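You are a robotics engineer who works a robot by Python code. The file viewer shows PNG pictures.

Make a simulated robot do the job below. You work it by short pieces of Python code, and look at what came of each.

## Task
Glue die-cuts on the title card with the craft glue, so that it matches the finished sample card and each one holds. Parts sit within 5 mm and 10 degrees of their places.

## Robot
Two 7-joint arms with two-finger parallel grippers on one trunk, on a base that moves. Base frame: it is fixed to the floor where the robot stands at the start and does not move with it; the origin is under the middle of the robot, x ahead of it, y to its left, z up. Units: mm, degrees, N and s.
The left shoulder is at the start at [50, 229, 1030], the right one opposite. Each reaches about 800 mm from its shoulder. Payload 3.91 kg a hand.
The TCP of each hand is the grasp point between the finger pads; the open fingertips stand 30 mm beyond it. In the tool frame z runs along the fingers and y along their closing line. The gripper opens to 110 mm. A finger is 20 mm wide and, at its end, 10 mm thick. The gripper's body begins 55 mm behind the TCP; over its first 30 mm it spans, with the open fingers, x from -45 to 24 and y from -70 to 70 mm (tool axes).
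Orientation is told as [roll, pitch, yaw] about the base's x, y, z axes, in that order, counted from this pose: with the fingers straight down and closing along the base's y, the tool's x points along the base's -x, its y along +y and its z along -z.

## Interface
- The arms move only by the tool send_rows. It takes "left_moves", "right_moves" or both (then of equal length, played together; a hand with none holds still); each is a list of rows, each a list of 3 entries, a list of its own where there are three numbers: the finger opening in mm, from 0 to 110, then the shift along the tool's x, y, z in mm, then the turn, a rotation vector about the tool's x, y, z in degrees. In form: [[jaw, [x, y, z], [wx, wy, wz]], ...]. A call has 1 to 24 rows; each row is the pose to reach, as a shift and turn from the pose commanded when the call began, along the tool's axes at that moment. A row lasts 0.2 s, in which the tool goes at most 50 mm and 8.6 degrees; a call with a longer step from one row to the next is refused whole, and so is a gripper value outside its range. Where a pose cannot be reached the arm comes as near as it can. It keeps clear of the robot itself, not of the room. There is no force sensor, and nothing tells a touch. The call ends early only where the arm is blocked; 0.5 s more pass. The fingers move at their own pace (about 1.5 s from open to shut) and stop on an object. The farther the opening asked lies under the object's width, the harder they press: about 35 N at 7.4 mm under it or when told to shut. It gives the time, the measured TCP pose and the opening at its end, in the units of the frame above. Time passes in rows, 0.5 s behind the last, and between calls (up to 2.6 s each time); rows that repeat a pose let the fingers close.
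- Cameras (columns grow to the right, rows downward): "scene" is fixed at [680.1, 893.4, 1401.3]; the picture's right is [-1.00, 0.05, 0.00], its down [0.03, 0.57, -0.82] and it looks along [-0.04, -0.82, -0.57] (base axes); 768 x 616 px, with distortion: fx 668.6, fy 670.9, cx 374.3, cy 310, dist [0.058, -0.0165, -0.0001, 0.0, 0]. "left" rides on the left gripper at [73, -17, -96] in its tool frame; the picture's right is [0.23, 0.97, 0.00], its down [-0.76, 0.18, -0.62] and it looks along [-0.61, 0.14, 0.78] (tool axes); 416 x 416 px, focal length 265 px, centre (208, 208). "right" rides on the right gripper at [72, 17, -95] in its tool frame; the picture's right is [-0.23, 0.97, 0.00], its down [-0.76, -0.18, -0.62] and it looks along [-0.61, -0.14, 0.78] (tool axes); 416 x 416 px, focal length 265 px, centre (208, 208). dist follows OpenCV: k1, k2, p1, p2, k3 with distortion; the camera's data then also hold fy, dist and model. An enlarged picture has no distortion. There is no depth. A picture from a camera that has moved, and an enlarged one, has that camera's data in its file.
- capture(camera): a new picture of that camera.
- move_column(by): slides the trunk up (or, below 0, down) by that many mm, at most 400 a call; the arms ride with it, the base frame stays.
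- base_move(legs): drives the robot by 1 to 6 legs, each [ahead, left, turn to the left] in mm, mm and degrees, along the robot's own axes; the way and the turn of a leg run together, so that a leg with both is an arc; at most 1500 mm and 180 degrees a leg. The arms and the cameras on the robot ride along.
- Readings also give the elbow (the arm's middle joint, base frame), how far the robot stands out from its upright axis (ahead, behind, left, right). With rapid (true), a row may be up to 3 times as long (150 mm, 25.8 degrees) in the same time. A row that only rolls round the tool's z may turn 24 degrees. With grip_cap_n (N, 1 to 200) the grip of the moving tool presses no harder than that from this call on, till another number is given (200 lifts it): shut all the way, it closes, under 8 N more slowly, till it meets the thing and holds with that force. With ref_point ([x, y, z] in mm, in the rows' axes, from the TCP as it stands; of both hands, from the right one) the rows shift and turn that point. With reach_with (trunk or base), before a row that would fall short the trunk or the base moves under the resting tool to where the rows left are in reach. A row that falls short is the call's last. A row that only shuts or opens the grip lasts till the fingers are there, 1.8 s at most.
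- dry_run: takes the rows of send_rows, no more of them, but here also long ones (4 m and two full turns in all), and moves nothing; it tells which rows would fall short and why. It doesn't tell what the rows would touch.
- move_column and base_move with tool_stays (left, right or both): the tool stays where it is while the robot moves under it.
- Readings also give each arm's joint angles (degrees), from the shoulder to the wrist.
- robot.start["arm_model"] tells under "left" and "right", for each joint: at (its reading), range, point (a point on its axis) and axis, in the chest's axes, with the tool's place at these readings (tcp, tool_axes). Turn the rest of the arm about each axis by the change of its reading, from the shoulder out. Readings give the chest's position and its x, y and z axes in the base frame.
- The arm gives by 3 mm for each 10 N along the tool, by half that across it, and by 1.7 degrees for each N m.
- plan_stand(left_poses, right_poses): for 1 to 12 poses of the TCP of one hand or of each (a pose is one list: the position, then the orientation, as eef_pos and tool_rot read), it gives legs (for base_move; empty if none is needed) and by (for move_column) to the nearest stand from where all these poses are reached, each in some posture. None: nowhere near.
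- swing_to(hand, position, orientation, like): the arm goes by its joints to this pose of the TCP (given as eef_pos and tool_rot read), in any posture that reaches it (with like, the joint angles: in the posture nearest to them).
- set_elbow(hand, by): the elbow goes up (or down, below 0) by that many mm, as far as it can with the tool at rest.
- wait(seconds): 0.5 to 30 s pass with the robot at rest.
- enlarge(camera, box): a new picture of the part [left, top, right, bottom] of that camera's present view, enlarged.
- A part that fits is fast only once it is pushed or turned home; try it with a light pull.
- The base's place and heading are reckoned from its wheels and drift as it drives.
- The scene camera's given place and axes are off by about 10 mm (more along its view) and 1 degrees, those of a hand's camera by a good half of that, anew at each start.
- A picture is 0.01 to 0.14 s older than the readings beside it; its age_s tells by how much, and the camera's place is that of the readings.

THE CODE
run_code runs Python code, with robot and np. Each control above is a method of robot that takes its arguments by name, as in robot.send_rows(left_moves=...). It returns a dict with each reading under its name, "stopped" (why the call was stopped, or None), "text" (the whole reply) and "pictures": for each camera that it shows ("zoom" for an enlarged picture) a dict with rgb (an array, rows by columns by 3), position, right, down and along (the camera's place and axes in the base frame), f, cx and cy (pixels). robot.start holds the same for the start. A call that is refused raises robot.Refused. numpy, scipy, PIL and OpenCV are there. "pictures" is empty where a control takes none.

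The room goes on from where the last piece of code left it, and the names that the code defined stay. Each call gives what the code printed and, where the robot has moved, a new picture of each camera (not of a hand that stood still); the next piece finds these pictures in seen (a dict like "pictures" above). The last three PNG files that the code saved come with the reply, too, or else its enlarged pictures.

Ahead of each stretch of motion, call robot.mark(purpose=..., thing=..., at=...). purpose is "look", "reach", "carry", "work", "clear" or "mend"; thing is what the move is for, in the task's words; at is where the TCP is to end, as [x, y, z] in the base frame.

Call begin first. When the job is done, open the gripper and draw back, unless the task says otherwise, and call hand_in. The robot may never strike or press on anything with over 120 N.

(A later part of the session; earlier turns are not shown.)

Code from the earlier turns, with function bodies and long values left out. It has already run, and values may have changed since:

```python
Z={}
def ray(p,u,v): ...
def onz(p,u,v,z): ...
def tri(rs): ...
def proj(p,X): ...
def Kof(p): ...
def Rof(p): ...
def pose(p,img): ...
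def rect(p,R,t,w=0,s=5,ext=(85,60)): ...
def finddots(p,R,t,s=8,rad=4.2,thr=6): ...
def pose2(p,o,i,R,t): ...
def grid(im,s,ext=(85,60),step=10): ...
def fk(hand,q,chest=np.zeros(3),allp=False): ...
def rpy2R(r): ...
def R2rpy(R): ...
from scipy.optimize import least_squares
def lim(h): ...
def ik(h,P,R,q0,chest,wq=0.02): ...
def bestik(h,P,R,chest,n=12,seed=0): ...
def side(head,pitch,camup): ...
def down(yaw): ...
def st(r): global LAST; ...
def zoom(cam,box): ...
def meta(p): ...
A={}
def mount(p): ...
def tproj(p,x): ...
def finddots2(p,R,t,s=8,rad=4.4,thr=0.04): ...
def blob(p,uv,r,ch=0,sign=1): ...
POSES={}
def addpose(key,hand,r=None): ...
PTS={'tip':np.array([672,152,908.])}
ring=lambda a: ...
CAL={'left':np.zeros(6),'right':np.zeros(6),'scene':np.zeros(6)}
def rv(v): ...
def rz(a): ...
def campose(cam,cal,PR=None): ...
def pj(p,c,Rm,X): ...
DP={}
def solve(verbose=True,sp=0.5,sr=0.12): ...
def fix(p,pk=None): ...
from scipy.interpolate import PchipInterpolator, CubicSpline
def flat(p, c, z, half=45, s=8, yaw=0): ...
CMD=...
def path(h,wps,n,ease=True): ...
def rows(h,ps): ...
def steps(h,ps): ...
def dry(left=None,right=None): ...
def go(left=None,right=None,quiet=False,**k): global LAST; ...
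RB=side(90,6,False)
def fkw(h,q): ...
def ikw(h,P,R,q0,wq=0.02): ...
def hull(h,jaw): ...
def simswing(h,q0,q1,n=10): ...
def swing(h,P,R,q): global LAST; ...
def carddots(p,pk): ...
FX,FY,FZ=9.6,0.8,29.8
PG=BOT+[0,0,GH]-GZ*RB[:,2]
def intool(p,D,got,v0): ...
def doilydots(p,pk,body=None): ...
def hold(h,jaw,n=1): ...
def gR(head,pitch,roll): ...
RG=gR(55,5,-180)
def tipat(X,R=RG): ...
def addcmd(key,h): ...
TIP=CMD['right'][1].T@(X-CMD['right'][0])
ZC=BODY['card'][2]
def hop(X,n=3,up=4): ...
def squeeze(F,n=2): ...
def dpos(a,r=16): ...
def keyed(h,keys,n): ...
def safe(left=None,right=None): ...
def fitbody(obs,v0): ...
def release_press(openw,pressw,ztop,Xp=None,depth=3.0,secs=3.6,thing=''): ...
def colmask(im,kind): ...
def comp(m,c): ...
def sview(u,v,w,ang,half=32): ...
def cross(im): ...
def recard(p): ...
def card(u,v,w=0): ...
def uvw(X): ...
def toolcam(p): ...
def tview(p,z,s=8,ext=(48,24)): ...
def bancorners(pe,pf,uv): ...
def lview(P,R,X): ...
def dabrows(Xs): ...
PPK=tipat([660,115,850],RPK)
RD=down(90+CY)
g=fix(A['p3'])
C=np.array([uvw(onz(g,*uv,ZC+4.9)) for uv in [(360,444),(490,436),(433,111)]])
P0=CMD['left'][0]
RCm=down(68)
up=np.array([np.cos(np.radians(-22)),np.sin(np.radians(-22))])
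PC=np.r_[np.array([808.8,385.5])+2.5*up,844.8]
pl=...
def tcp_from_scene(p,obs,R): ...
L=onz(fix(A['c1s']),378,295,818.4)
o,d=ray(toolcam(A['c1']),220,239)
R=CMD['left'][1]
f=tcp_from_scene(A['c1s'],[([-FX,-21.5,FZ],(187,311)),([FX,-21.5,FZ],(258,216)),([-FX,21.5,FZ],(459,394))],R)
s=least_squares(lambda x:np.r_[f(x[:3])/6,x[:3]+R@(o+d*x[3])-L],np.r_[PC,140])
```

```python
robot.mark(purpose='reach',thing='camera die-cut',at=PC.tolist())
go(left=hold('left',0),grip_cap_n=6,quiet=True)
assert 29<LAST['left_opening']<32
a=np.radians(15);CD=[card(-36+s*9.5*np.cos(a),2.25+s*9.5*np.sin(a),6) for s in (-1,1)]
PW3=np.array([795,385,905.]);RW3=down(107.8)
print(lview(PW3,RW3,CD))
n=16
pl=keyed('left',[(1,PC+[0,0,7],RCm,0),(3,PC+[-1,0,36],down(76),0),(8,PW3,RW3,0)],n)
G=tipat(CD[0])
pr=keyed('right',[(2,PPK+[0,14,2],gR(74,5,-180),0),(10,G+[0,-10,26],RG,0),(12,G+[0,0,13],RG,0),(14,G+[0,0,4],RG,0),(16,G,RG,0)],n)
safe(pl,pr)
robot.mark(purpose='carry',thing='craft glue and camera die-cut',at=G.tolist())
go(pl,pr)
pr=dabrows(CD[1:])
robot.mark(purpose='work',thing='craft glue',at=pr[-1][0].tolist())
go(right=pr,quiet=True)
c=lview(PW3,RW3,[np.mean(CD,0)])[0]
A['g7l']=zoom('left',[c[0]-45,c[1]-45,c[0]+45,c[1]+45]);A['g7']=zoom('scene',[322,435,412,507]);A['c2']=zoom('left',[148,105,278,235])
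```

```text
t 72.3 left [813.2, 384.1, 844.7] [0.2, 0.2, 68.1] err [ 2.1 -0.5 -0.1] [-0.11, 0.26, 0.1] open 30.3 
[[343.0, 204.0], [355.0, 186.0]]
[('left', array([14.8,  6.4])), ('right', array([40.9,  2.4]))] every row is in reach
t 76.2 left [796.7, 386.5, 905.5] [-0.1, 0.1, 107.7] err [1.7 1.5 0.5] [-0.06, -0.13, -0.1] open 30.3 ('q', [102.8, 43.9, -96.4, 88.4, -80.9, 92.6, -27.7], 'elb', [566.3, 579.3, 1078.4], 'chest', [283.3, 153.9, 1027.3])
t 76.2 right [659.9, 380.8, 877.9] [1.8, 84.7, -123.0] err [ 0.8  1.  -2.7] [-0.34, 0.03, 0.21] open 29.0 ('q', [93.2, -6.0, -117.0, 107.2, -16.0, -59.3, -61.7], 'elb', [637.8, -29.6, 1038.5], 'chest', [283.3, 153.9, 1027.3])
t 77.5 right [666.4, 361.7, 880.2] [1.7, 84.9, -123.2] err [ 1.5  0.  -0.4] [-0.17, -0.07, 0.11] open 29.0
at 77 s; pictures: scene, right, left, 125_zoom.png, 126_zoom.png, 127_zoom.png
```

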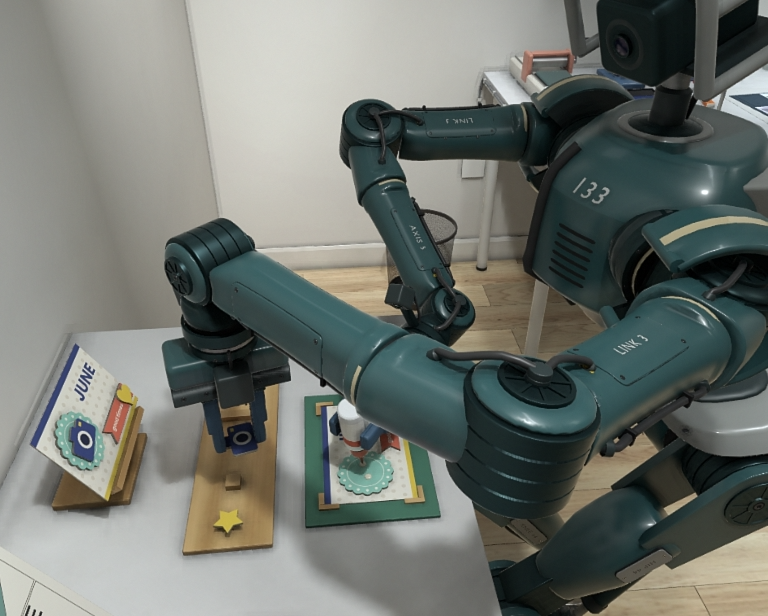

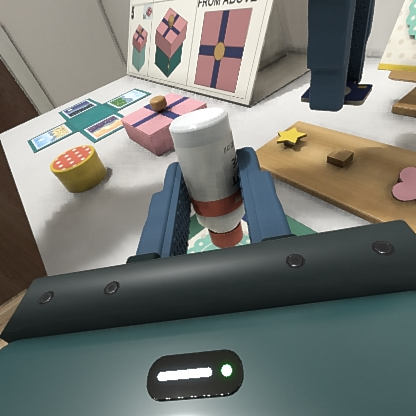

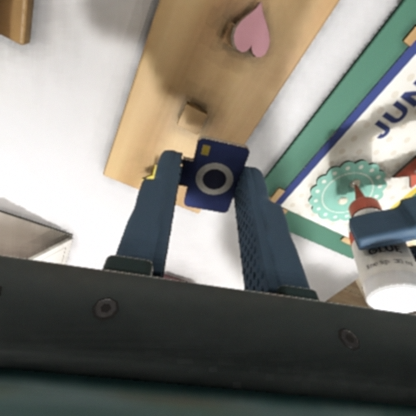

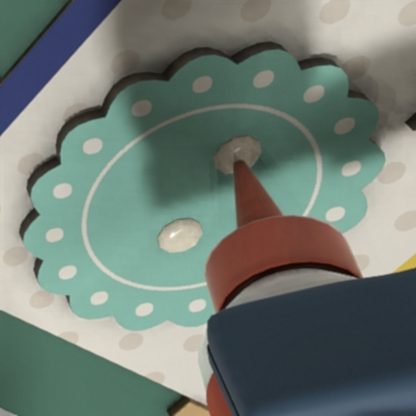

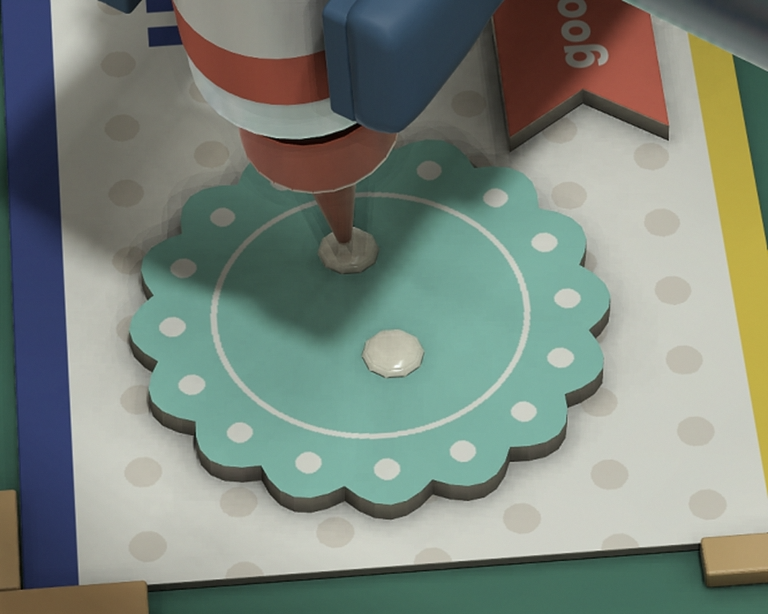

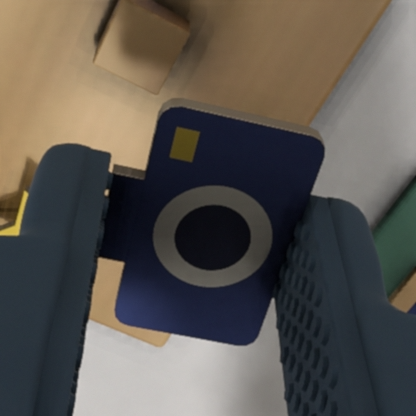

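```python
CARD=recard(A['g7']);CY=CARD[3]+90
g=fix(A['g7'])
for uv in [(393,353),(348,250)]: print('dot',uvw(onz(g,*uv,ZC+3.3)))
print('banner tips',[uvw(onz(g,*uv,ZC+3)) for uv in [(509,140),(668,127)]])
q=toolcam(A['c2']);lc=onz(q,212.5,237,26.5);e1=onz(q,177,106,26.5)-onz(q,308,135,26.5);print('lens',lc,'edge',e1)
lc[2]=0
RPK=gR(65,5,-180);PPK=tipat([645,170,850],RPK)
P0=CMD['right'][0];n=17
pr=keyed('right',[(1,P0+[0,0,9],RG,0),(3,P0+[0,-18,34],RG,0),(9,PPK+[0,12,0],gR(64,5,-180),0),(11,PPK,RPK,0)],n)
RD=down(90+CY+15);T=card(-36,2.25)-RD@lc;TC=np.r_[T[:2],ZC+3+30.4]
pl=keyed('left',[(3,PW3+[-3,0,0],RW3,0),(8,[725,380,892],RD,0),(12,TC+[0,0,26],RD,0),(15,TC+[0,0,6],RD,0),(17,TC,RD,0)],n)
safe(pl,pr)
robot.mark(purpose='carry',thing='camera die-cut',at=TC.tolist())
r=go(pl,pr)
A['p5']=zoom('scene',[320,435,410,507])
A['p5l']=zoom('left',[128,90,288,250])
```

```text
11 [662.43, 338.3, -87.35] 0.1595627083204671
dot [-44.2   1.3   3.3]
dot [-25.9   5.8   3.3]
banner tips [array([ -8.1, -17.6,   3. ]), array([ -7.7, -39.6,   3. ])]
lens [ 0.3  2.5 26.5] edge [  0.  -20.1   0. ]
[('left', array([20.8,  0. ])), ('right', array([35.7,  1.5]))] every row is in reach
t 81.1 left [663.2, 376.9, 839.8] [-0.1, 0.1, 107.7] err [-2.1  1.5  0.2] [-0.06, -0.13, 0.05] open 30.3 ('q', [97.4, 58.7, -98.1, 122.4, -87.8, 86.4, -8.5], 'elb', [516.1, 637.1, 1047.3], 'chest', [283.8, 154.9, 1027.5])
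t 81.1 right [644.8, 167.1, 919.2] [-0.4, 85.0, -115.6] err [0.6 0.6 0.8] [0.01, 0.03, -0.2] open 29.0 ('q', [101.7, 42.8, -125.1, 137.1, -44.1, -34.5, -52.6], 'elb', [565.7, -274.8, 1063.9], 'chest', [283.8, 154.9, 1027.5])
at 81 s; pictures: scene, right, left, 131_zoom.png, 132_zoom.png
```

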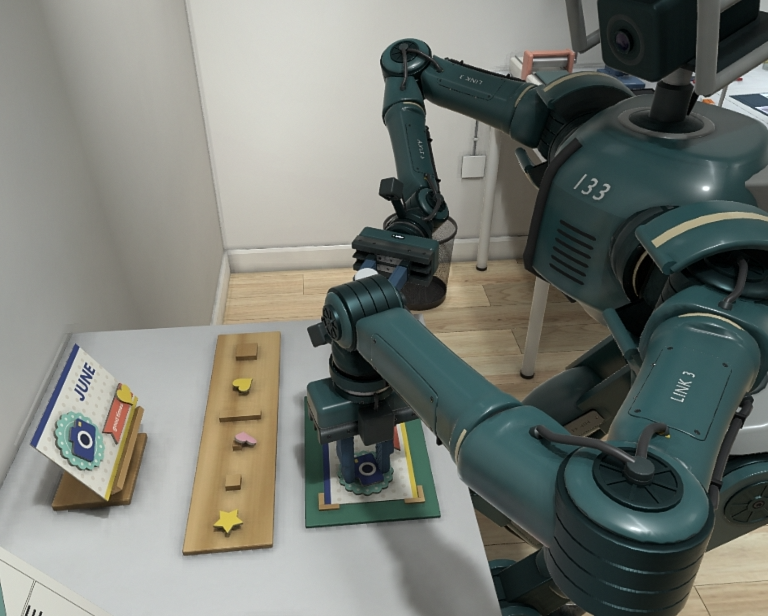

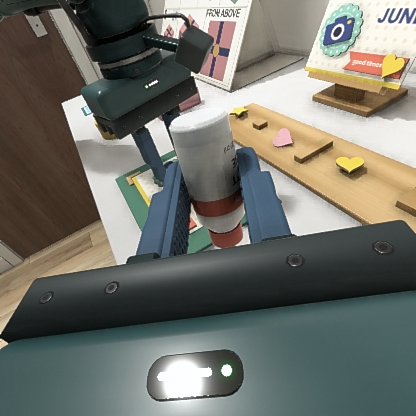

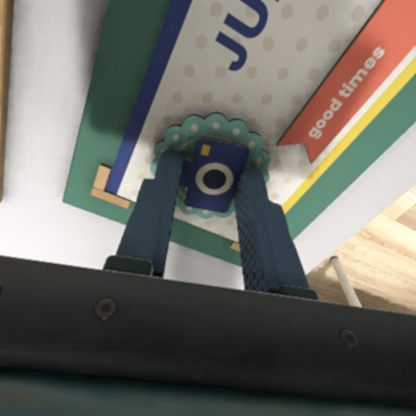

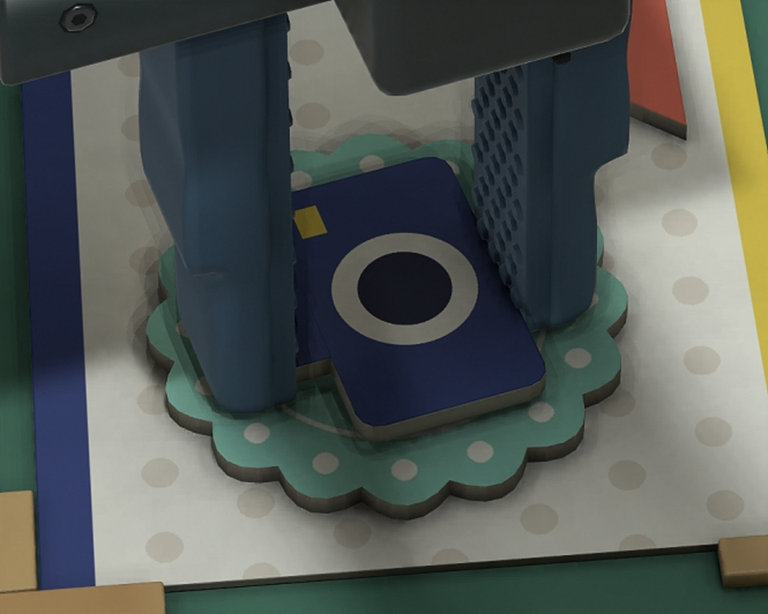

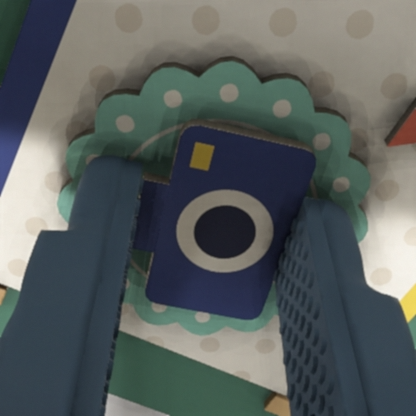

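```python
POSES['Lt']=(np.array(LAST['left_eef_pos'],float),CMD['left'][1]);DP['Lt']=np.zeros(6)
def handpose(p,key='Lt'):
    """correct the hand's place from the card's dots"""
    q=fix(p,key);o,i=finddots2(q,rz(CARD[3]),CARD[:3]);X=o@rz(CARD[3]).T+CARD[:3]
    def f(x):
        c,Rm=campose('left',CAL['left'],(POSES[key][0]+x[:3],rv(x[3:])@POSES[key][1]));return np.r_[(pj(p,c,Rm,X)-i).ravel()/.5,x[:3]/2,x[3:]/.15]
    s=least_squares(f,np.zeros(6),loss='soft_l1');DP[key]=s.x;print(len(o),'tcp',POSES[key][0]+s.x[:3],'cmd',CMD['left'][0]);return POSES[key][0]+s.x[:3]
A['p5c']=zoom('left',[140,0,340,200]);Pt=handpose(A['p5c'])
X,e=tri([ray(fix(A['p5']),405,288),ray(fix(A['p5l'],'Lt'),224.5,232)]);print('lens',uvw(X),e,'want (-36,2.25,6)')
```

```text
9 tcp [664.4 376.  839.6] cmd [665.3 375.4 839.6]
lens [-36.5   1.4   7.2] [np.float64(0.04255081865969601), np.float64(0.04255081865994047)] want (-36,2.25,6)
at 81 s; pictures: 134_zoom.png
```

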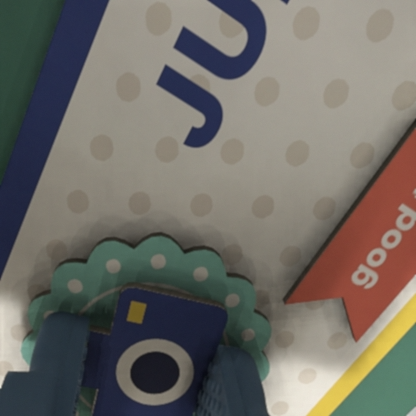

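```python
def release_press(openw,pressw,ztop,Xp=None,depth=3.0,secs=3.6,thing=''):
    P,R=CMD['left'];P=P.copy();Xp=P[:2] if Xp is None else np.array(Xp[:2])
    hi=ztop+30+7
    robot.mark(purpose='work',thing=thing,at=[float(Xp[0]),float(Xp[1]),ztop+30])
    go(left=[(P,R,openw)],quiet=True)
    ps=[(np.r_[P[:2],(P[2]+hi)/2],R,openw),(np.r_[P[:2],hi],R,openw),(np.r_[(P[:2]+Xp)/2,hi+2],R,openw),(np.r_[Xp,hi+2],R,pressw),(np.r_[Xp,hi+1],R,pressw),(np.r_[Xp,hi-1],R,pressw),(np.r_[Xp,hi-3],R,pressw)]
    ps+=[(np.r_[Xp,ztop+30+d],R,pressw) for d in (2,0,-depth/2,-depth)]
    go(left=ps,grip_cap_n=40,quiet=True)
    go(left=[ps[-1]]*int((secs-.5)/0.2),quiet=True)
release_press(38,2,ZC+6,Xp=card(-36,2.8),thing='camera die-cut')
A['p6']=zoom('scene',[320,435,410,507])
```

```text
t 81.6 left [663.2, 376.8, 839.7] [-0.1, 0.1, 107.7] err [-2.1  1.4  0.1] [-0.06, -0.13, 0.05] open 38.4 
t 84.0 left [664.6, 375.0, 842.2] [-0.2, 0.1, 107.7] err [1.  0.6 3. ] [-0.03, -0.22, 0.05] open 0.0 
t 87.1 left [664.7, 374.9, 842.1] [-0.2, 0.0, 107.7] err [1.1 0.5 2.9] [0.06, -0.19, 0.05] open 0.0
at 87 s; pictures: scene, left, 138_zoom.png
```

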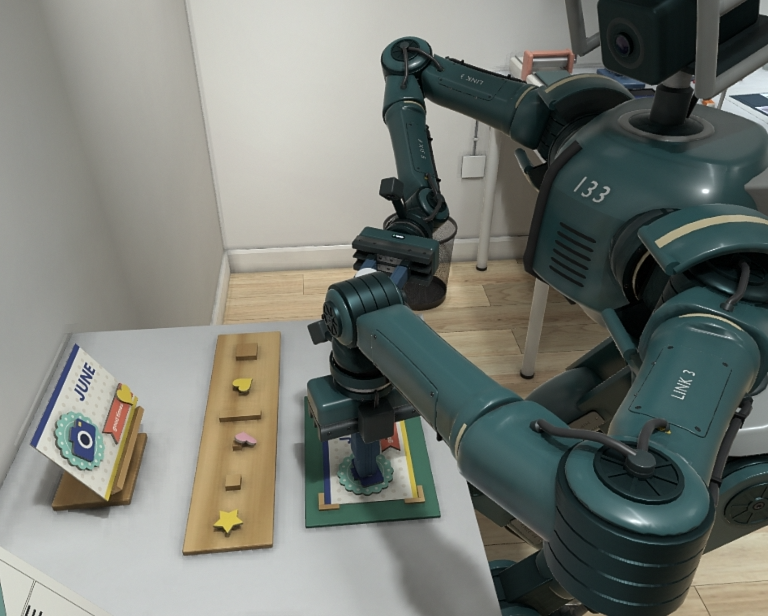

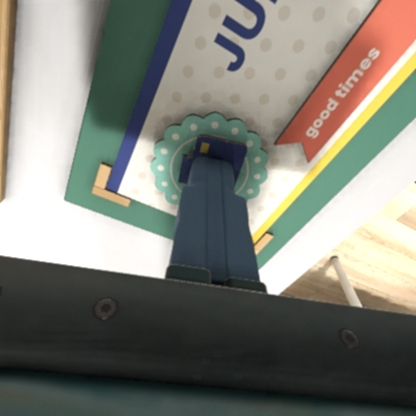

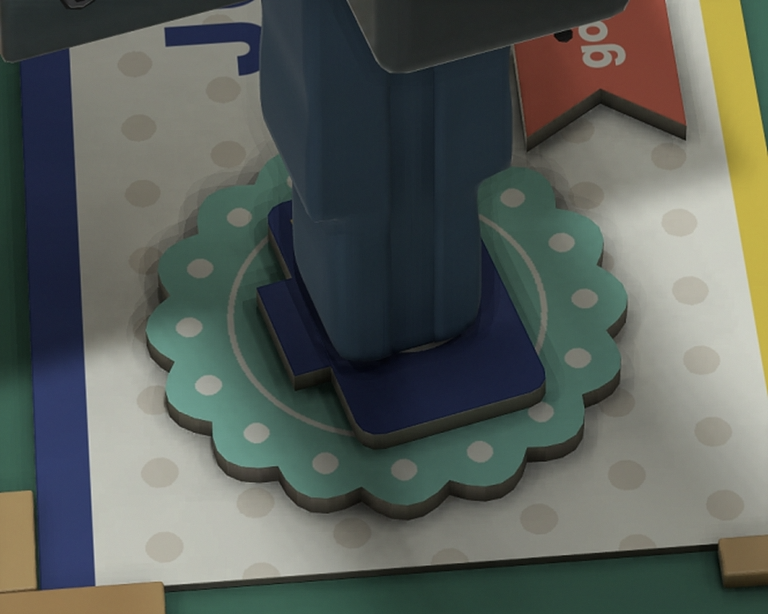

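```python
P0=CMD['left'][0];RH=down(133)
PHt=np.array([815.5,227.7,844.7])
pl=keyed('left',[(1,P0+[0,0,8],RD,2),(3,P0+[12,-8,34],down(111),36),(8,[752,292,888],down(124),36),(12,PHt+[-2,2,24],RH,36),(15,PHt+[0,0,5],RH,36),(17,PHt,RH,36)],17)
safe(pl)
robot.mark(purpose='reach',thing='yellow heart die-cut',at=PHt.tolist())
r=go(pl)
A['h1']=zoom('left',[158,120,268,230]);A['h1s']=zoom('scene',[200,350,290,422]);A['d3']=zoom('scene',[300,385,450,520])
```

```text
[('left', array([28.6,  2.6]))] every row is in reach
t 90.8 left [818.0, 226.5, 843.9] [0.0, 0.0, 132.9] err [ 2.5 -1.2 -0.8] [0.0, 0.0, -0.1] open 36.0 ('q', [96.3, 19.4, -98.1, 75.7, -82.8, 85.8, 9.0], 'elb', [632.3, 463.8, 1054.6], 'chest', [283.6, 153.0, 1023.9])
at 91 s; pictures: scene, left, 142_zoom.png, 143_zoom.png, 144_zoom.png
```

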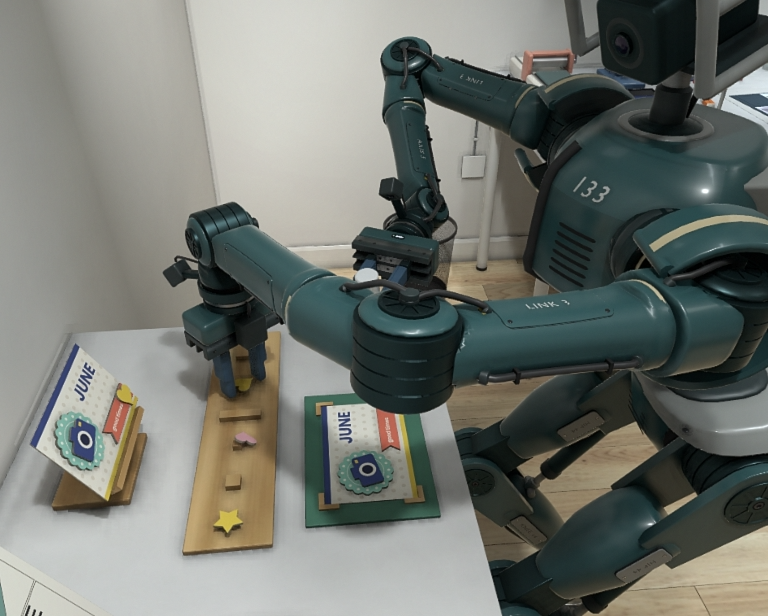

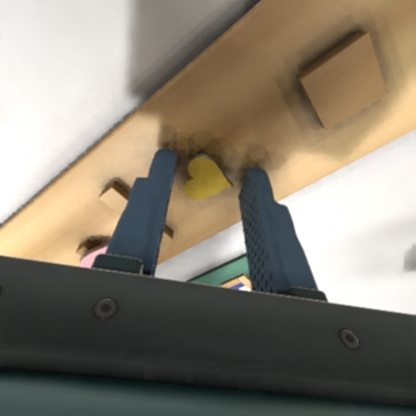

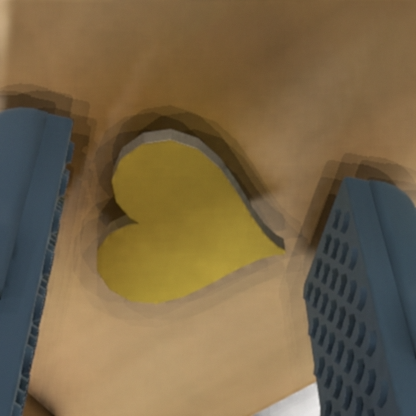

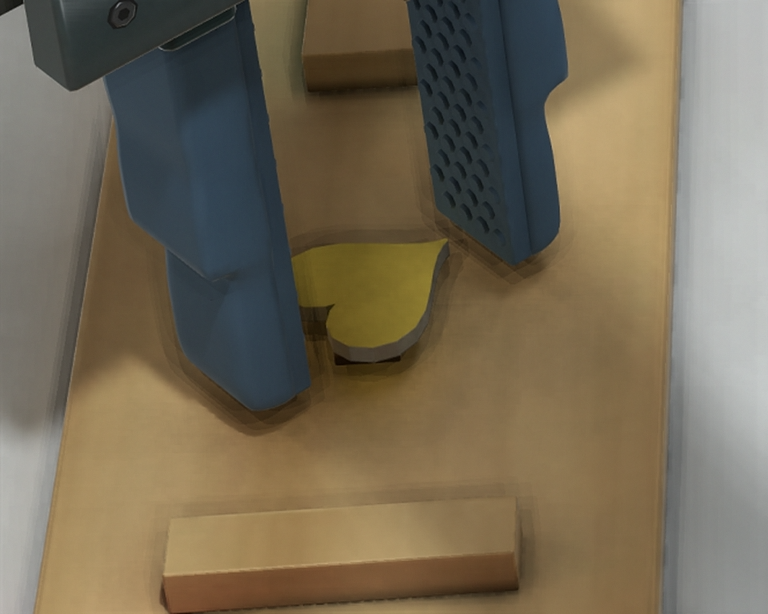

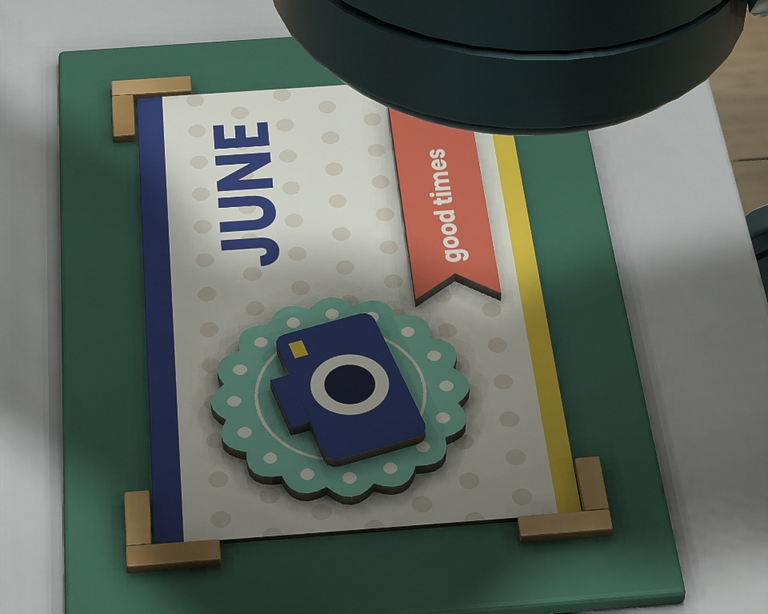

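```python
CARD=recard(A['d3']);CY=CARD[3]+90
g=fix(A['d3']);print('lens',uvw(onz(g,350,384,ZC+6)),'banner tips',[uvw(onz(g,*uv,ZC+3)) for uv in [(414,298),(501,291)]])
q=toolcam(A['h1'])
for z in (25.5,26.5): print(z,'tip',onz(q,284,252,z),'notch',onz(q,138,223,z))
L=onz(fix(A['h1s']),448,239,818.4);print(L)
o,d=ray(q,284,252);R=CMD['left'][1];f=tcp_from_scene(A['h1s'],[([-FX,-18.8,FZ],(311,386)),([FX,18.8,FZ],(437,207)),([-FX,18.8,FZ],(512,263))],R)
s=least_squares(lambda x:np.r_[f(x[:3])/6,x[:3]+R@(o+d*x[3])-L],np.r_[PHt,140]);print('tcp',s.x[:3],'tip in tool',o+d*s.x[3],s.fun.round(2))
```

```text
26 [662.33, 337.76, -87.34] 0.07354844999370322
lens [-36.6   1.3   6. ] banner tips [array([ -7.1, -17.5,   3. ]), array([ -6.8, -39.9,   3. ])]
25.5 tip [-1.4 13.1 25.5] notch [-1.4 -7.7 25.5]
26.5 tip [-2.  13.4 26.5] notch [-2.  -7.6 26.5]
[806.2 219.  818.4]
tcp [816.9 226.8 844.3] tip in tool [-1.7 13.2 25.9] [-0.  -0.3 -0.2  0.1  0.1  0.3 -0.1 -0.1  0.1]
at 91 s; pictures: none, as the robot has not moved
```

```python
robot.mark(purpose='reach',thing='yellow heart die-cut',at=PHt.tolist())
go(left=hold('left',0),grip_cap_n=6,quiet=True)
assert 23<LAST['left_opening']<27
HD=card(57.7,-29.4,3)
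PW4=np.array([778,338,908.]);RW4=down(121);print(lview(PW4,RW4,[HD]))
n=10
pl=keyed('left',[(1,PHt+[0,0,7],RH,0),(3,PHt+[-3,10,38],down(131),0),(8,PW4+[2,-7,0],down(122),0),(10,PW4,RW4,0)],n)
G=tipat(HD+[0,0,11])
pr=keyed('right',[(2,PPK+[0,8,0],RPK,0),(7,G+[0,-9,15],RG,0),(10,G,RG,0)],n)
safe(pl,pr)
robot.mark(purpose='carry',thing='craft glue and yellow heart die-cut',at=G.tolist())
go(pl,pr)
c=lview(PW4,RW4,[HD+[0,0,8]])[0];c[0]=min(c[0],381)
A['g8l']=zoom('left',[c[0]-35,c[1]-35,c[0]+35,c[1]+35]);A['g8']=zoom('scene',[345,380,425,444]);A['h2']=zoom('left',[158,120,268,230])
```

```text
t 92.6 left [818.0, 226.4, 843.9] [0.0, 0.0, 132.8] err [ 2.5 -1.3 -0.8] [0.0, 0.0, -0.2] open 25.0 
[[375.0, 190.0]]
[('left', array([26.7,  1.8])), ('right', array([25.,  2.]))] every row is in reach
t 94.9 left [777.8, 340.0, 907.1] [0.2, -0.1, 121.2] err [-0.2  2.  -0.9] [-0.02, 0.22, 0.2] open 25.0 ('q', [103.7, 40.1, -96.4, 92.5, -79.3, 92.1, -6.3], 'elb', [580.5, 563.3, 1082.6], 'chest', [284.1, 153.6, 1027.0])
t 94.9 right [636.0, 275.4, 888.1] [-0.4, 85.0, -125.5] err [ 1.8 -0.  -0.5] [0.02, 0.03, -0.1] open 29.0 ('q', [94.8, 11.5, -120.9, 128.3, -23.1, -64.5, -63.3], 'elb', [640.8, -121.9, 1042.5], 'chest', [284.1, 153.6, 1027.0])
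at 95 s; pictures: scene, right, left, 149_zoom.png, 150_zoom.png, 151_zoom.png
```

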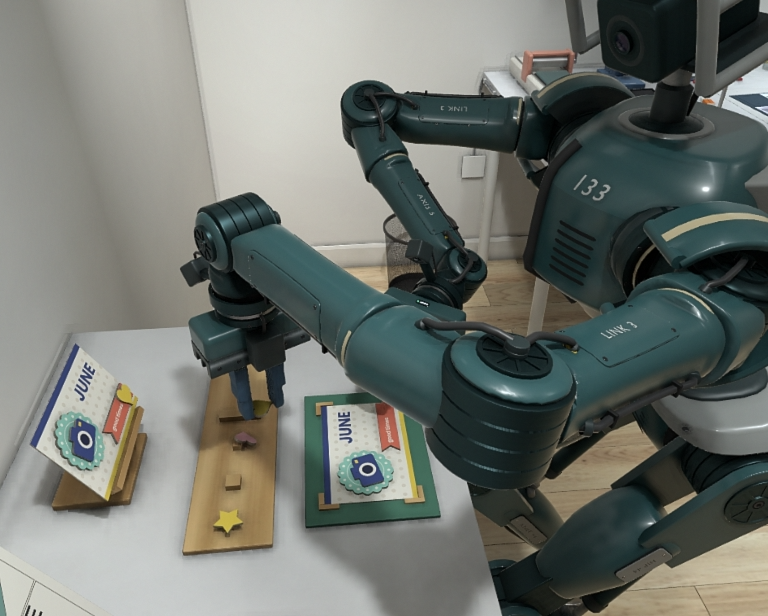

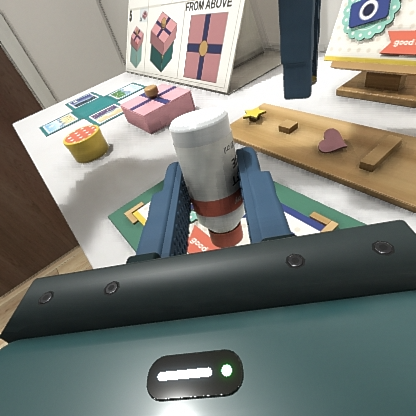

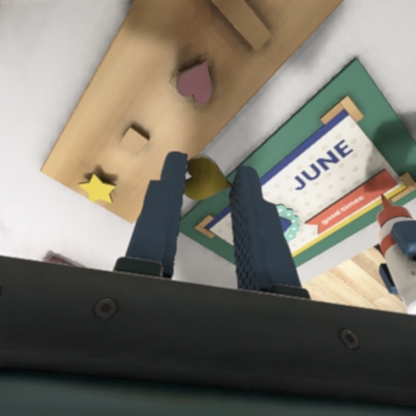

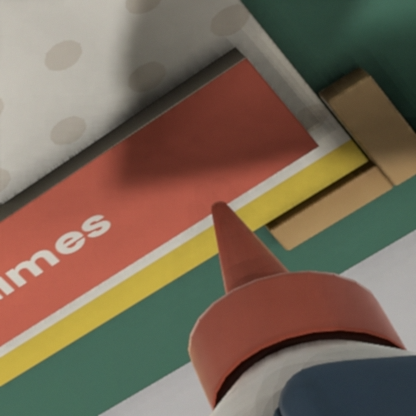

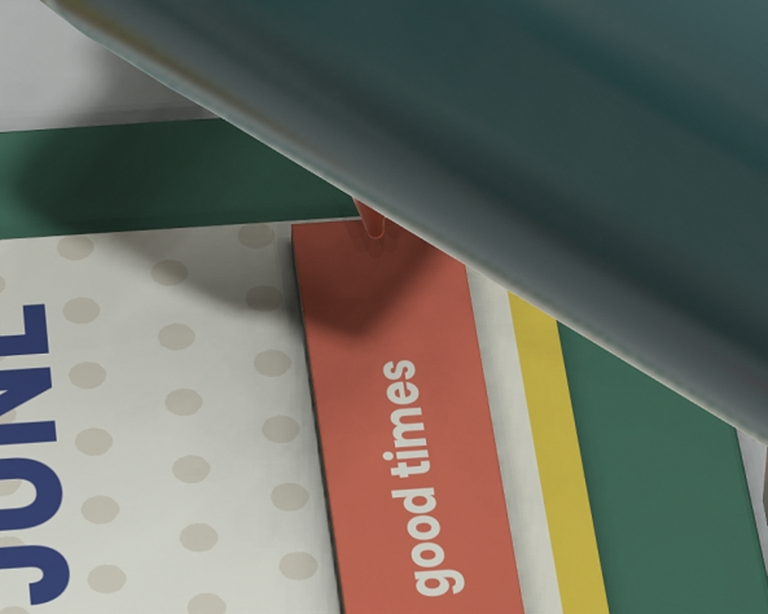

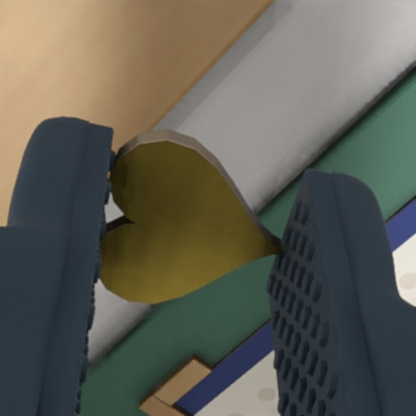

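```python
POSES['Lt']=(np.array(LAST['left_eef_pos'],float),CMD['left'][1]);DP['Lt']=np.zeros(6)
A['g8c']=zoom('left',[270,110,400,240]);handpose(A['g8c'])
X,e=tri([ray(fix(A['g8']),375.5,233),ray(fix(A['g8l'],'Lt'),219,207)]);print('tip',uvw(X),e)
print('banner end',uvw(onz(fix(A['g8l'],'Lt'),246,58,ZC+3)),uvw(onz(fix(A['g8l'],'Lt'),318,146,ZC+3)),uvw(onz(fix(A['g8']),292,225,ZC+3)))
q=toolcam(A['h2']);ht=onz(q,282,250,25.9);hn=onz(q,135,222,25.9);print('heart tip',ht,'notch',hn)
d=HD+[0,0,3]-X;print(d);assert np.abs(d[:2]).max()<3 and 8<-d[2]<14
P0=CMD['right'][0];G=P0+d
robot.mark(purpose='work',thing='craft glue',at=G.tolist())
go(right=[(P0+d*[.8,.8,.3],RG,0),(P0+d*[1,1,.7],RG,0),(G,RG,0)],quiet=True)
A['g9l']=zoom('left',[c[0]-35,c[1]-35,c[0]+35,c[1]+35]);A['g9']=zoom('scene',[345,380,425,444])
```

```text
18 tcp [777.3 339.1 907.6] cmd [778. 338. 908.]
tip [ 58.  -27.3  14. ] [np.float64(0.11966162395880987), np.float64(0.1196616239588988)]
banner end [ 72.5 -17.7   3. ] [ 72.5 -39.5   3. ] [ 72.2 -17.7   3. ]
heart tip [-1.4 12.9 25.9] notch [-1.6 -8.1 25.9]
[-2.1  0.2 -8. ]
t 95.8 right [632.7, 275.7, 880.5] [-0.1, 85.0, -125.3] err [ 0.6  0.1 -0.1] [0.01, 0.01, -0.2] open 29.0
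at 96 s; pictures: scene, right, 153_zoom.png, 155_zoom.png, 156_zoom.png
```

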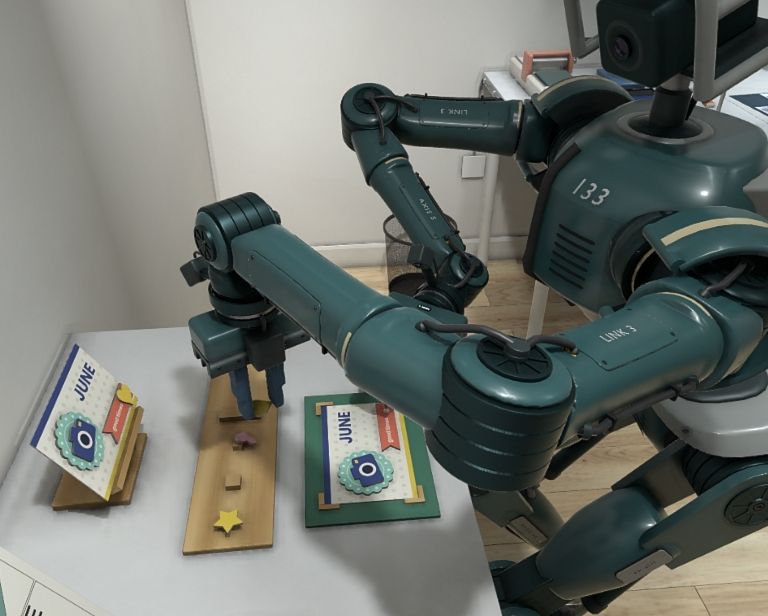

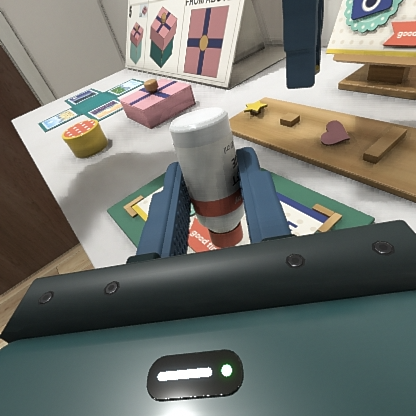

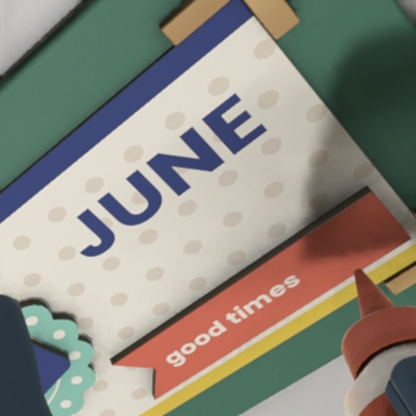

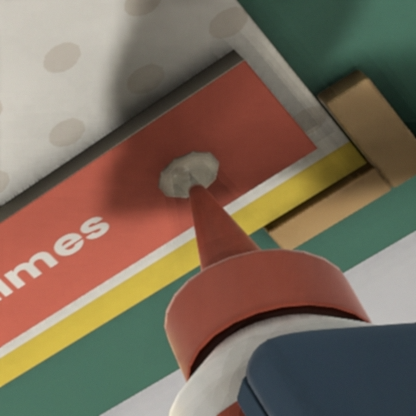

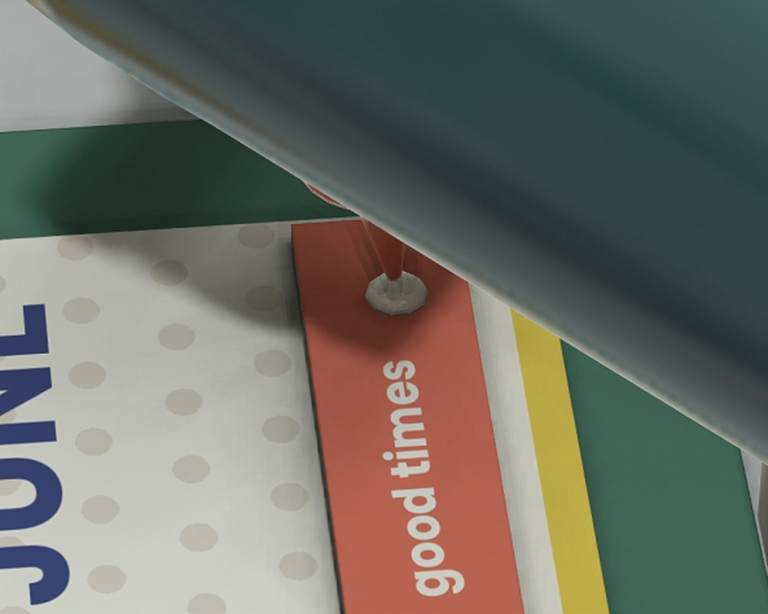

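```python
print('dot',uvw(onz(fix(A['g9']),396,293,ZC+3.3)))
hc=np.array([-1.5,ht[1]-12.85,0]);print(hc)
n=24;k=np.arange(1,n+1);P0=CMD['right'][0]
w=np.r_[0,0.5,np.ones(20),0.7,0.35];s=np.cumsum(w)/w.sum()
PU=np.array([672.,98,905])
Pp=PchipInterpolator([0,1,3,8,13,19,24],np.array([P0,P0+[0,0,9],P0+[3,-14,36],[655,170,930],[668,108,930],[672,98,918],PU]))(k)
pr=[(Pp[i],gR(55+35*s[i],5+s[i],-180+180*s[i]),0) for i in range(n)]
RD=down(90+CY-15);T=card(57.55,-29.9)-RD@hc;TH=np.r_[T[:2],ZC+3+30.2]
pl=keyed('left',[(7,PW4,RW4,0),(9,PW4+[-10,-3,-1],down(114),0),(15,[672,296,885],down(84),0),(19,TH+[0,0,24],RD,0),(22,TH+[0,0,6],RD,0),(24,TH,RD,0)],n)
def cloud(h,jaw,bottle=False):
    s_=1 if h=='right' else -1;pts=[]
    def box(x,y,z): 
        for a in np.linspace(*x,max(2,int((x[1]-x[0])/12)+1)):
            for b in np.linspace(*y,max(2,int((y[1]-y[0])/12)+1)):
                for c_ in np.linspace(*z,max(2,int((z[1]-z[0])/12)+1)): pts.append([a,b,c_])
    box((-10,10),(-jaw/2-15,jaw/2+15),(-55,30));box((-45,28),(-70,70),(-110,-55));box((-40,40),(-40,40),(-230,-110));box((65,106),(s_*17-16,s_*17+16),(-138,-86))
    if bottle: box((-70,36),(-15,15),(-6,34))
    return np.array(pts)
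from scipy.spatial import cKDTree
cl,cr=cloud('left',30),cloud('right',30,True)
for i in range(0,n,2):
    a=cl@pl[i+1][1].T+pl[i+1][0];b=cr@pr[i+1][1].T+pr[i+1][0]
    print(i+2,round(cKDTree(a).query(b)[0].min()),'low',b[b[:,1]>55][:,2].min().round(),'tip',pr[i+1][0]+pr[i+1][1]@TIP)
safe(pl,pr)
```

```text
dot [ 57.8 -30.    3.3]
[-1.5  0.   0. ]
2 55 low 831.0 tip [630.4 277.2 836.3]
4 54 low 848.0 tip [618.6 264.5 857.4]
6 69 low 855.0 tip [611.7 231.9 873.7]
8 92 low 852.0 tip [606.9 198.3 890.3]
10 115 low 855.0 tip [604.  169.2 907.8]
12 92 low 864.0 tip [604.8 143.7 927.1]
14 62 low 872.0 tip [608.5 132.6 946. ]
16 40 low 888.0 tip [616.8 124.9 960.3]
18 28 low 880.0 tip [629.4 119.2 970. ]
20 27 low 873.0 tip [645.  116.1 975.9]
22 28 low 869.0 tip [662.9 114.7 976.4]
24 31 low 866.0 tip [672.7 114.5 971.5]
[('left', array([21.4,  5. ])), ('right', array([22. ,  8.4]))] every row is in reach
at 96 s; pictures: scene
```

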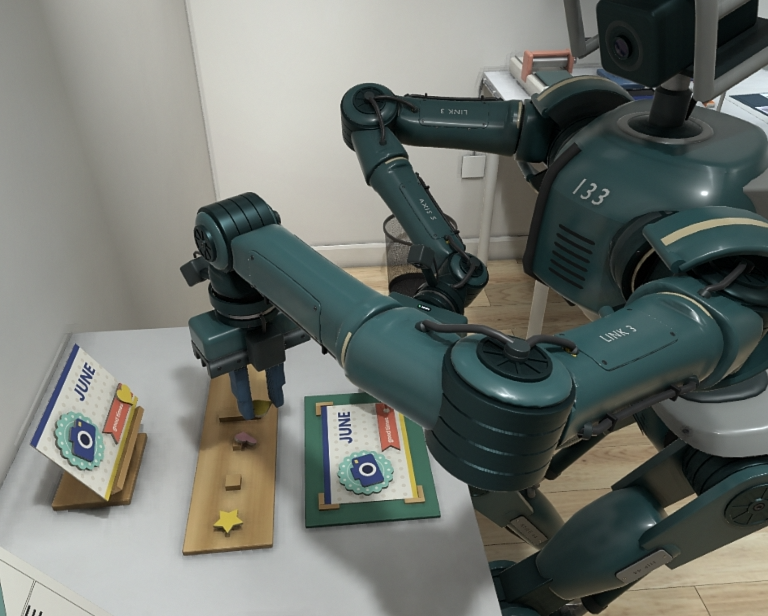

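```python
X,e=tri([ray(fix(Z['card']),532,114),ray(fix(A['g8l'],'Lt'),287,250)]);print('holder top',uvw(X),e)
fing=np.array([uvw(TH+RD@np.array([x,y,30])) for x in (-10,10) for y in (12.5,27)]);print(fing)
assert uvw(X)[2]<3.0
PU=np.array([676.,88,903])
Pp=PchipInterpolator([0,1,3,8,13,19,24],np.array([P0,P0+[0,0,9],P0+[3,-14,36],[657,165,930],[673,98,928],[677,88,916],PU]))(k)
pr=[(Pp[i],gR(55+35*s[i],5+s[i],-180+180*s[i]),0) for i in range(n)]
safe(pl,pr)
robot.mark(purpose='carry',thing='yellow heart die-cut and craft glue',at=TH.tolist())
go(pl,pr)
A['p7']=zoom('scene',[345,380,425,444]);A['p7l']=zoom('left',[148,110,278,240])
```

```text
holder top [ 60.9 -56.6   1.2] [np.float64(0.05121265016112305), np.float64(0.05121265016144067)]
[[ 46.1 -39.8   3.2]
 [ 42.4 -53.8   3.2]
 [ 65.4 -44.9   3.2]
 [ 61.7 -58.9   3.2]]
[('left', array([21.4,  5. ])), ('right', array([23.2,  8.4]))] every row is in reach
t 101.1 left [636.0, 277.6, 839.7] [0.0, -0.1, 77.5] err [1.2 0.2 0.3] [0.1, -0.02, -0.16] open 25.0 ('q', [98.4, 41.5, -97.6, 124.8, -86.1, 84.8, -19.3], 'elb', [580.1, 574.3, 1054.4], 'chest', [282.6, 153.3, 1022.1])
t 101.1 right [677.5, 89.3, 903.1] [0.6, -84.2, 89.2] err [1.5 1.3 0.1] [0.2, 0.06, -0.2] open 29.0 ('q', [92.4, 58.1, -112.4, 115.5, 10.6, 33.7, 64.6], 'elb', [509.0, -329.3, 1024.1], 'chest', [282.6, 153.3, 1022.1])
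at 101 s; pictures: scene, right, left, 162_zoom.png, 163_zoom.png
```

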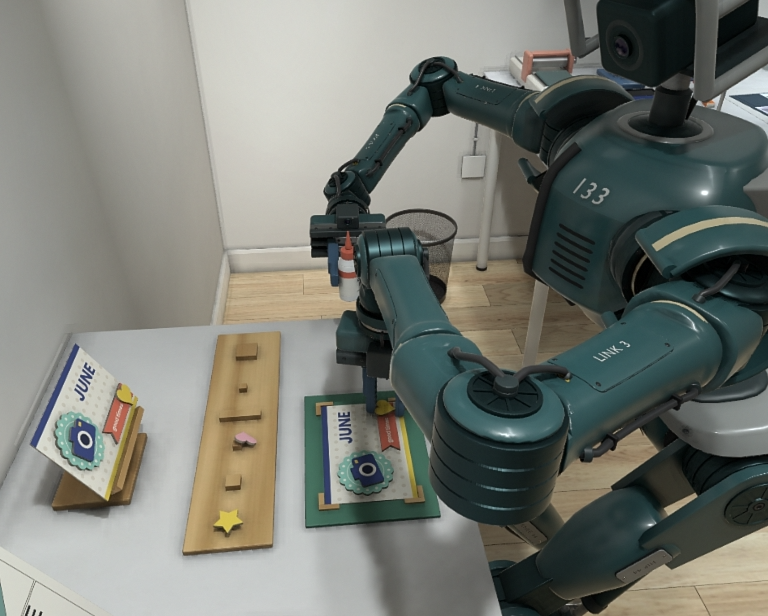

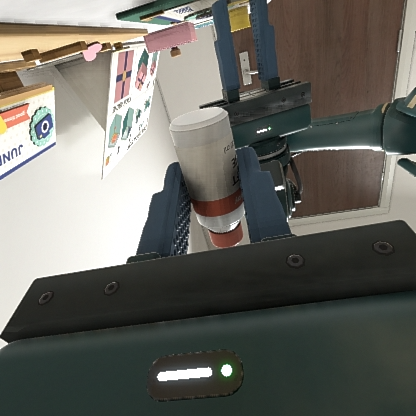

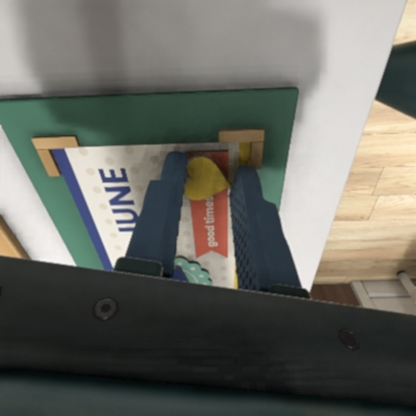

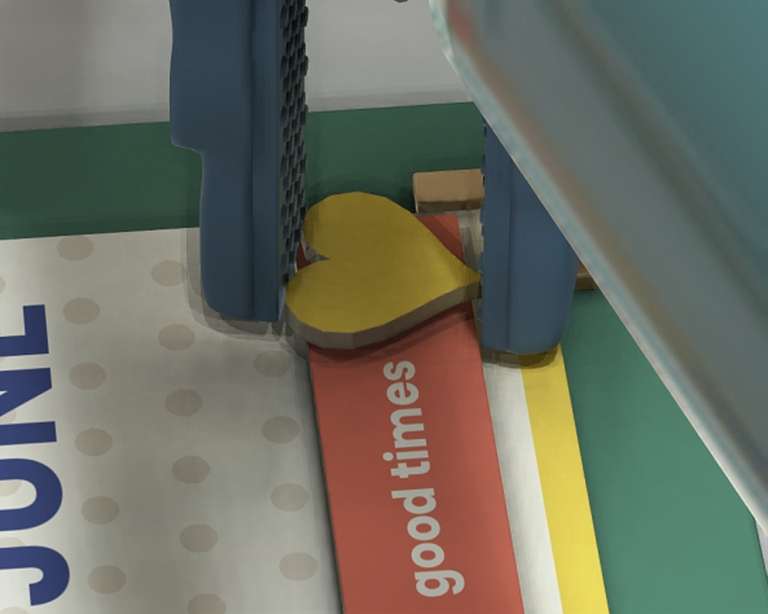

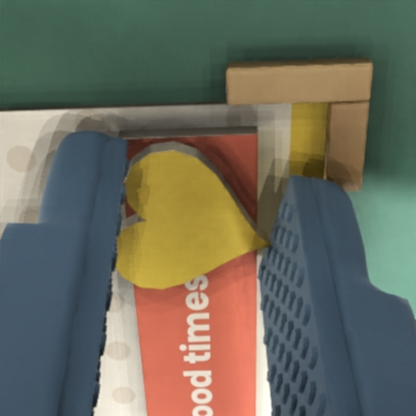

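```python
g=fix(A['p7']);C=np.array([uvw(onz(g,*uv,ZC+7.4)) for uv in [(480,278),(330,259)]]);print(C,'want tip (54.2,-42.2) notch (59.6,-21.9)')
assert np.abs(C[:,:2]-[[54.2,-42.2],[59.6,-21.9]]).max()<2
release_press(33,0,ZC+6,Xp=card(57.9,-28.9),thing='yellow heart die-cut')
A['p8']=zoom('scene',[345,380,425,444])
```

```text
[[ 55.3 -40.7   7.4]
 [ 60.6 -21.6   7.4]] want tip (54.2,-42.2) notch (59.6,-21.9)
t 101.6 left [636.0, 277.6, 839.7] [0.0, -0.1, 77.5] err [1.2 0.2 0.3] [0.1, -0.02, -0.16] open 33.1 
t 104.6 left [637.3, 278.1, 842.9] [-0.1, 0.0, 77.4] err [ 1.2 -0.5  3.7] [-0.02, -0.1, -0.26] open 0.0 
t 107.7 left [637.3, 278.1, 842.9] [-0.1, 0.0, 77.4] err [ 1.2 -0.5  3.7] [-0.02, -0.1, -0.26] open 0.0
at 108 s; pictures: scene, left, 168_zoom.png
```

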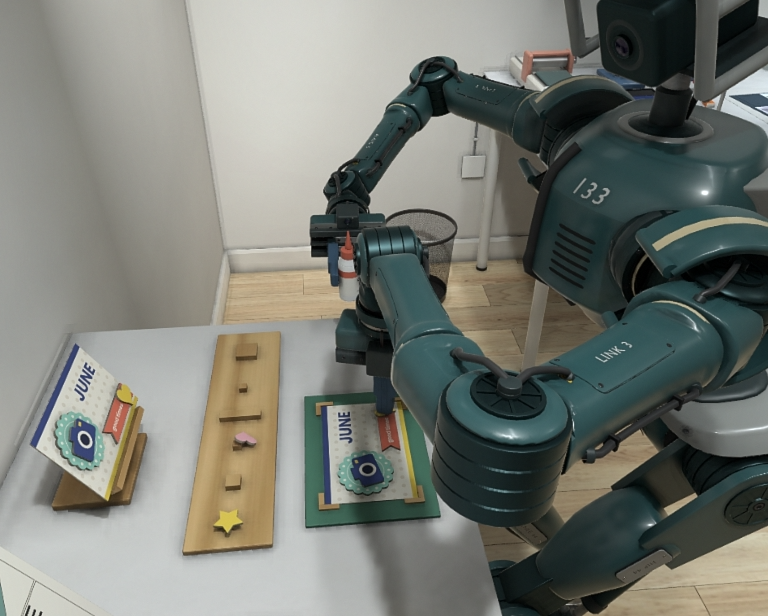

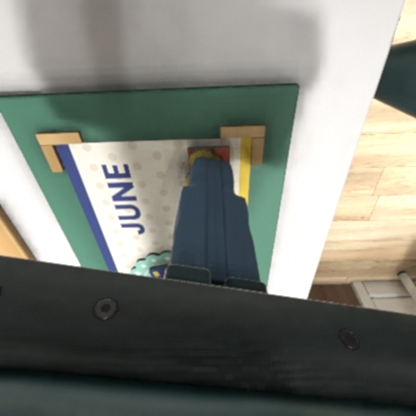

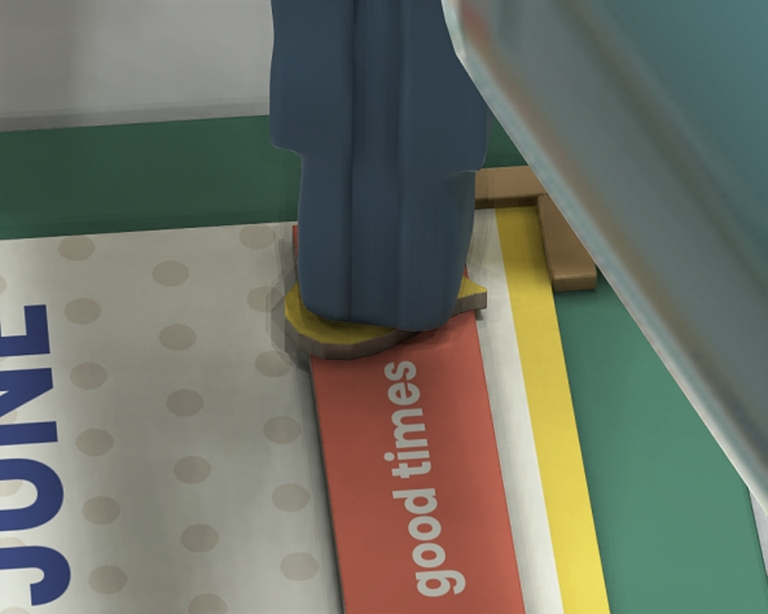

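```python
P0=CMD['left'][0];n=16
PE=np.array([570,440,1015.])
pl=keyed('left',[(1,P0+[0,0,8],RD,0),(3,P0+[-3,10,42],RD,80),(8,[600,375,965],down(72),80),(13,PE,down(66),80)],n)
PS=PG+[0,0,-0.3]
pr=keyed('right',[(3,PU+[0,2,-1],RB,0),(9,PS+[0,-5,30],RB,0),(12,PS+[0,0,9],RB,0),(14,PS+[0,0,2.5],RB,0),(16,PS,RB,0)],n)
print(min(round(cKDTree(cloud('left',80)@a[1].T+a[0]).query(cr@b[1].T+b[0])[0].min()) for a,b in zip(pl,pr)))
safe(pl,pr)
robot.mark(purpose='carry',thing='craft glue',at=PS.tolist())
go(pl,pr)
A['e1']=zoom('scene',[305,280,405,370]);A['e2']=zoom('scene',[300,385,450,520])
print(proj(fix(A['e1']),PTS['tip']))
```

```text
42
[('left', array([28. ,  1.2])), ('right', array([11.1,  0. ]))] every row is in reach
t 111.1 left [567.0, 439.8, 1015.3] [0.1, -0.2, 65.9] err [-3.  -0.2  0.3] [0.22, 0.01, -0.1] open 80.2 ('q', [116.3, 73.6, -77.5, 129.1, -58.5, 113.5, -50.7], 'elb', [428.6, 674.1, 1076.8], 'chest', [282.7, 153.9, 1026.1])
t 111.1 right [671.2, 131.5, 839.2] [-1.5, -84.2, 91.5] err [-0.4 -0.2  2.5] [0.2, -0.15, 0.01] open 29.0 ('q', [77.6, 49.6, -107.6, 110.7, 12.4, 28.7, 53.3], 'elb', [534.7, -300.9, 973.6], 'chest', [282.7, 153.9, 1026.1])
[373.   71.6]
at 111 s; pictures: scene, right, left, 172_zoom.png, 173_zoom.png
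```

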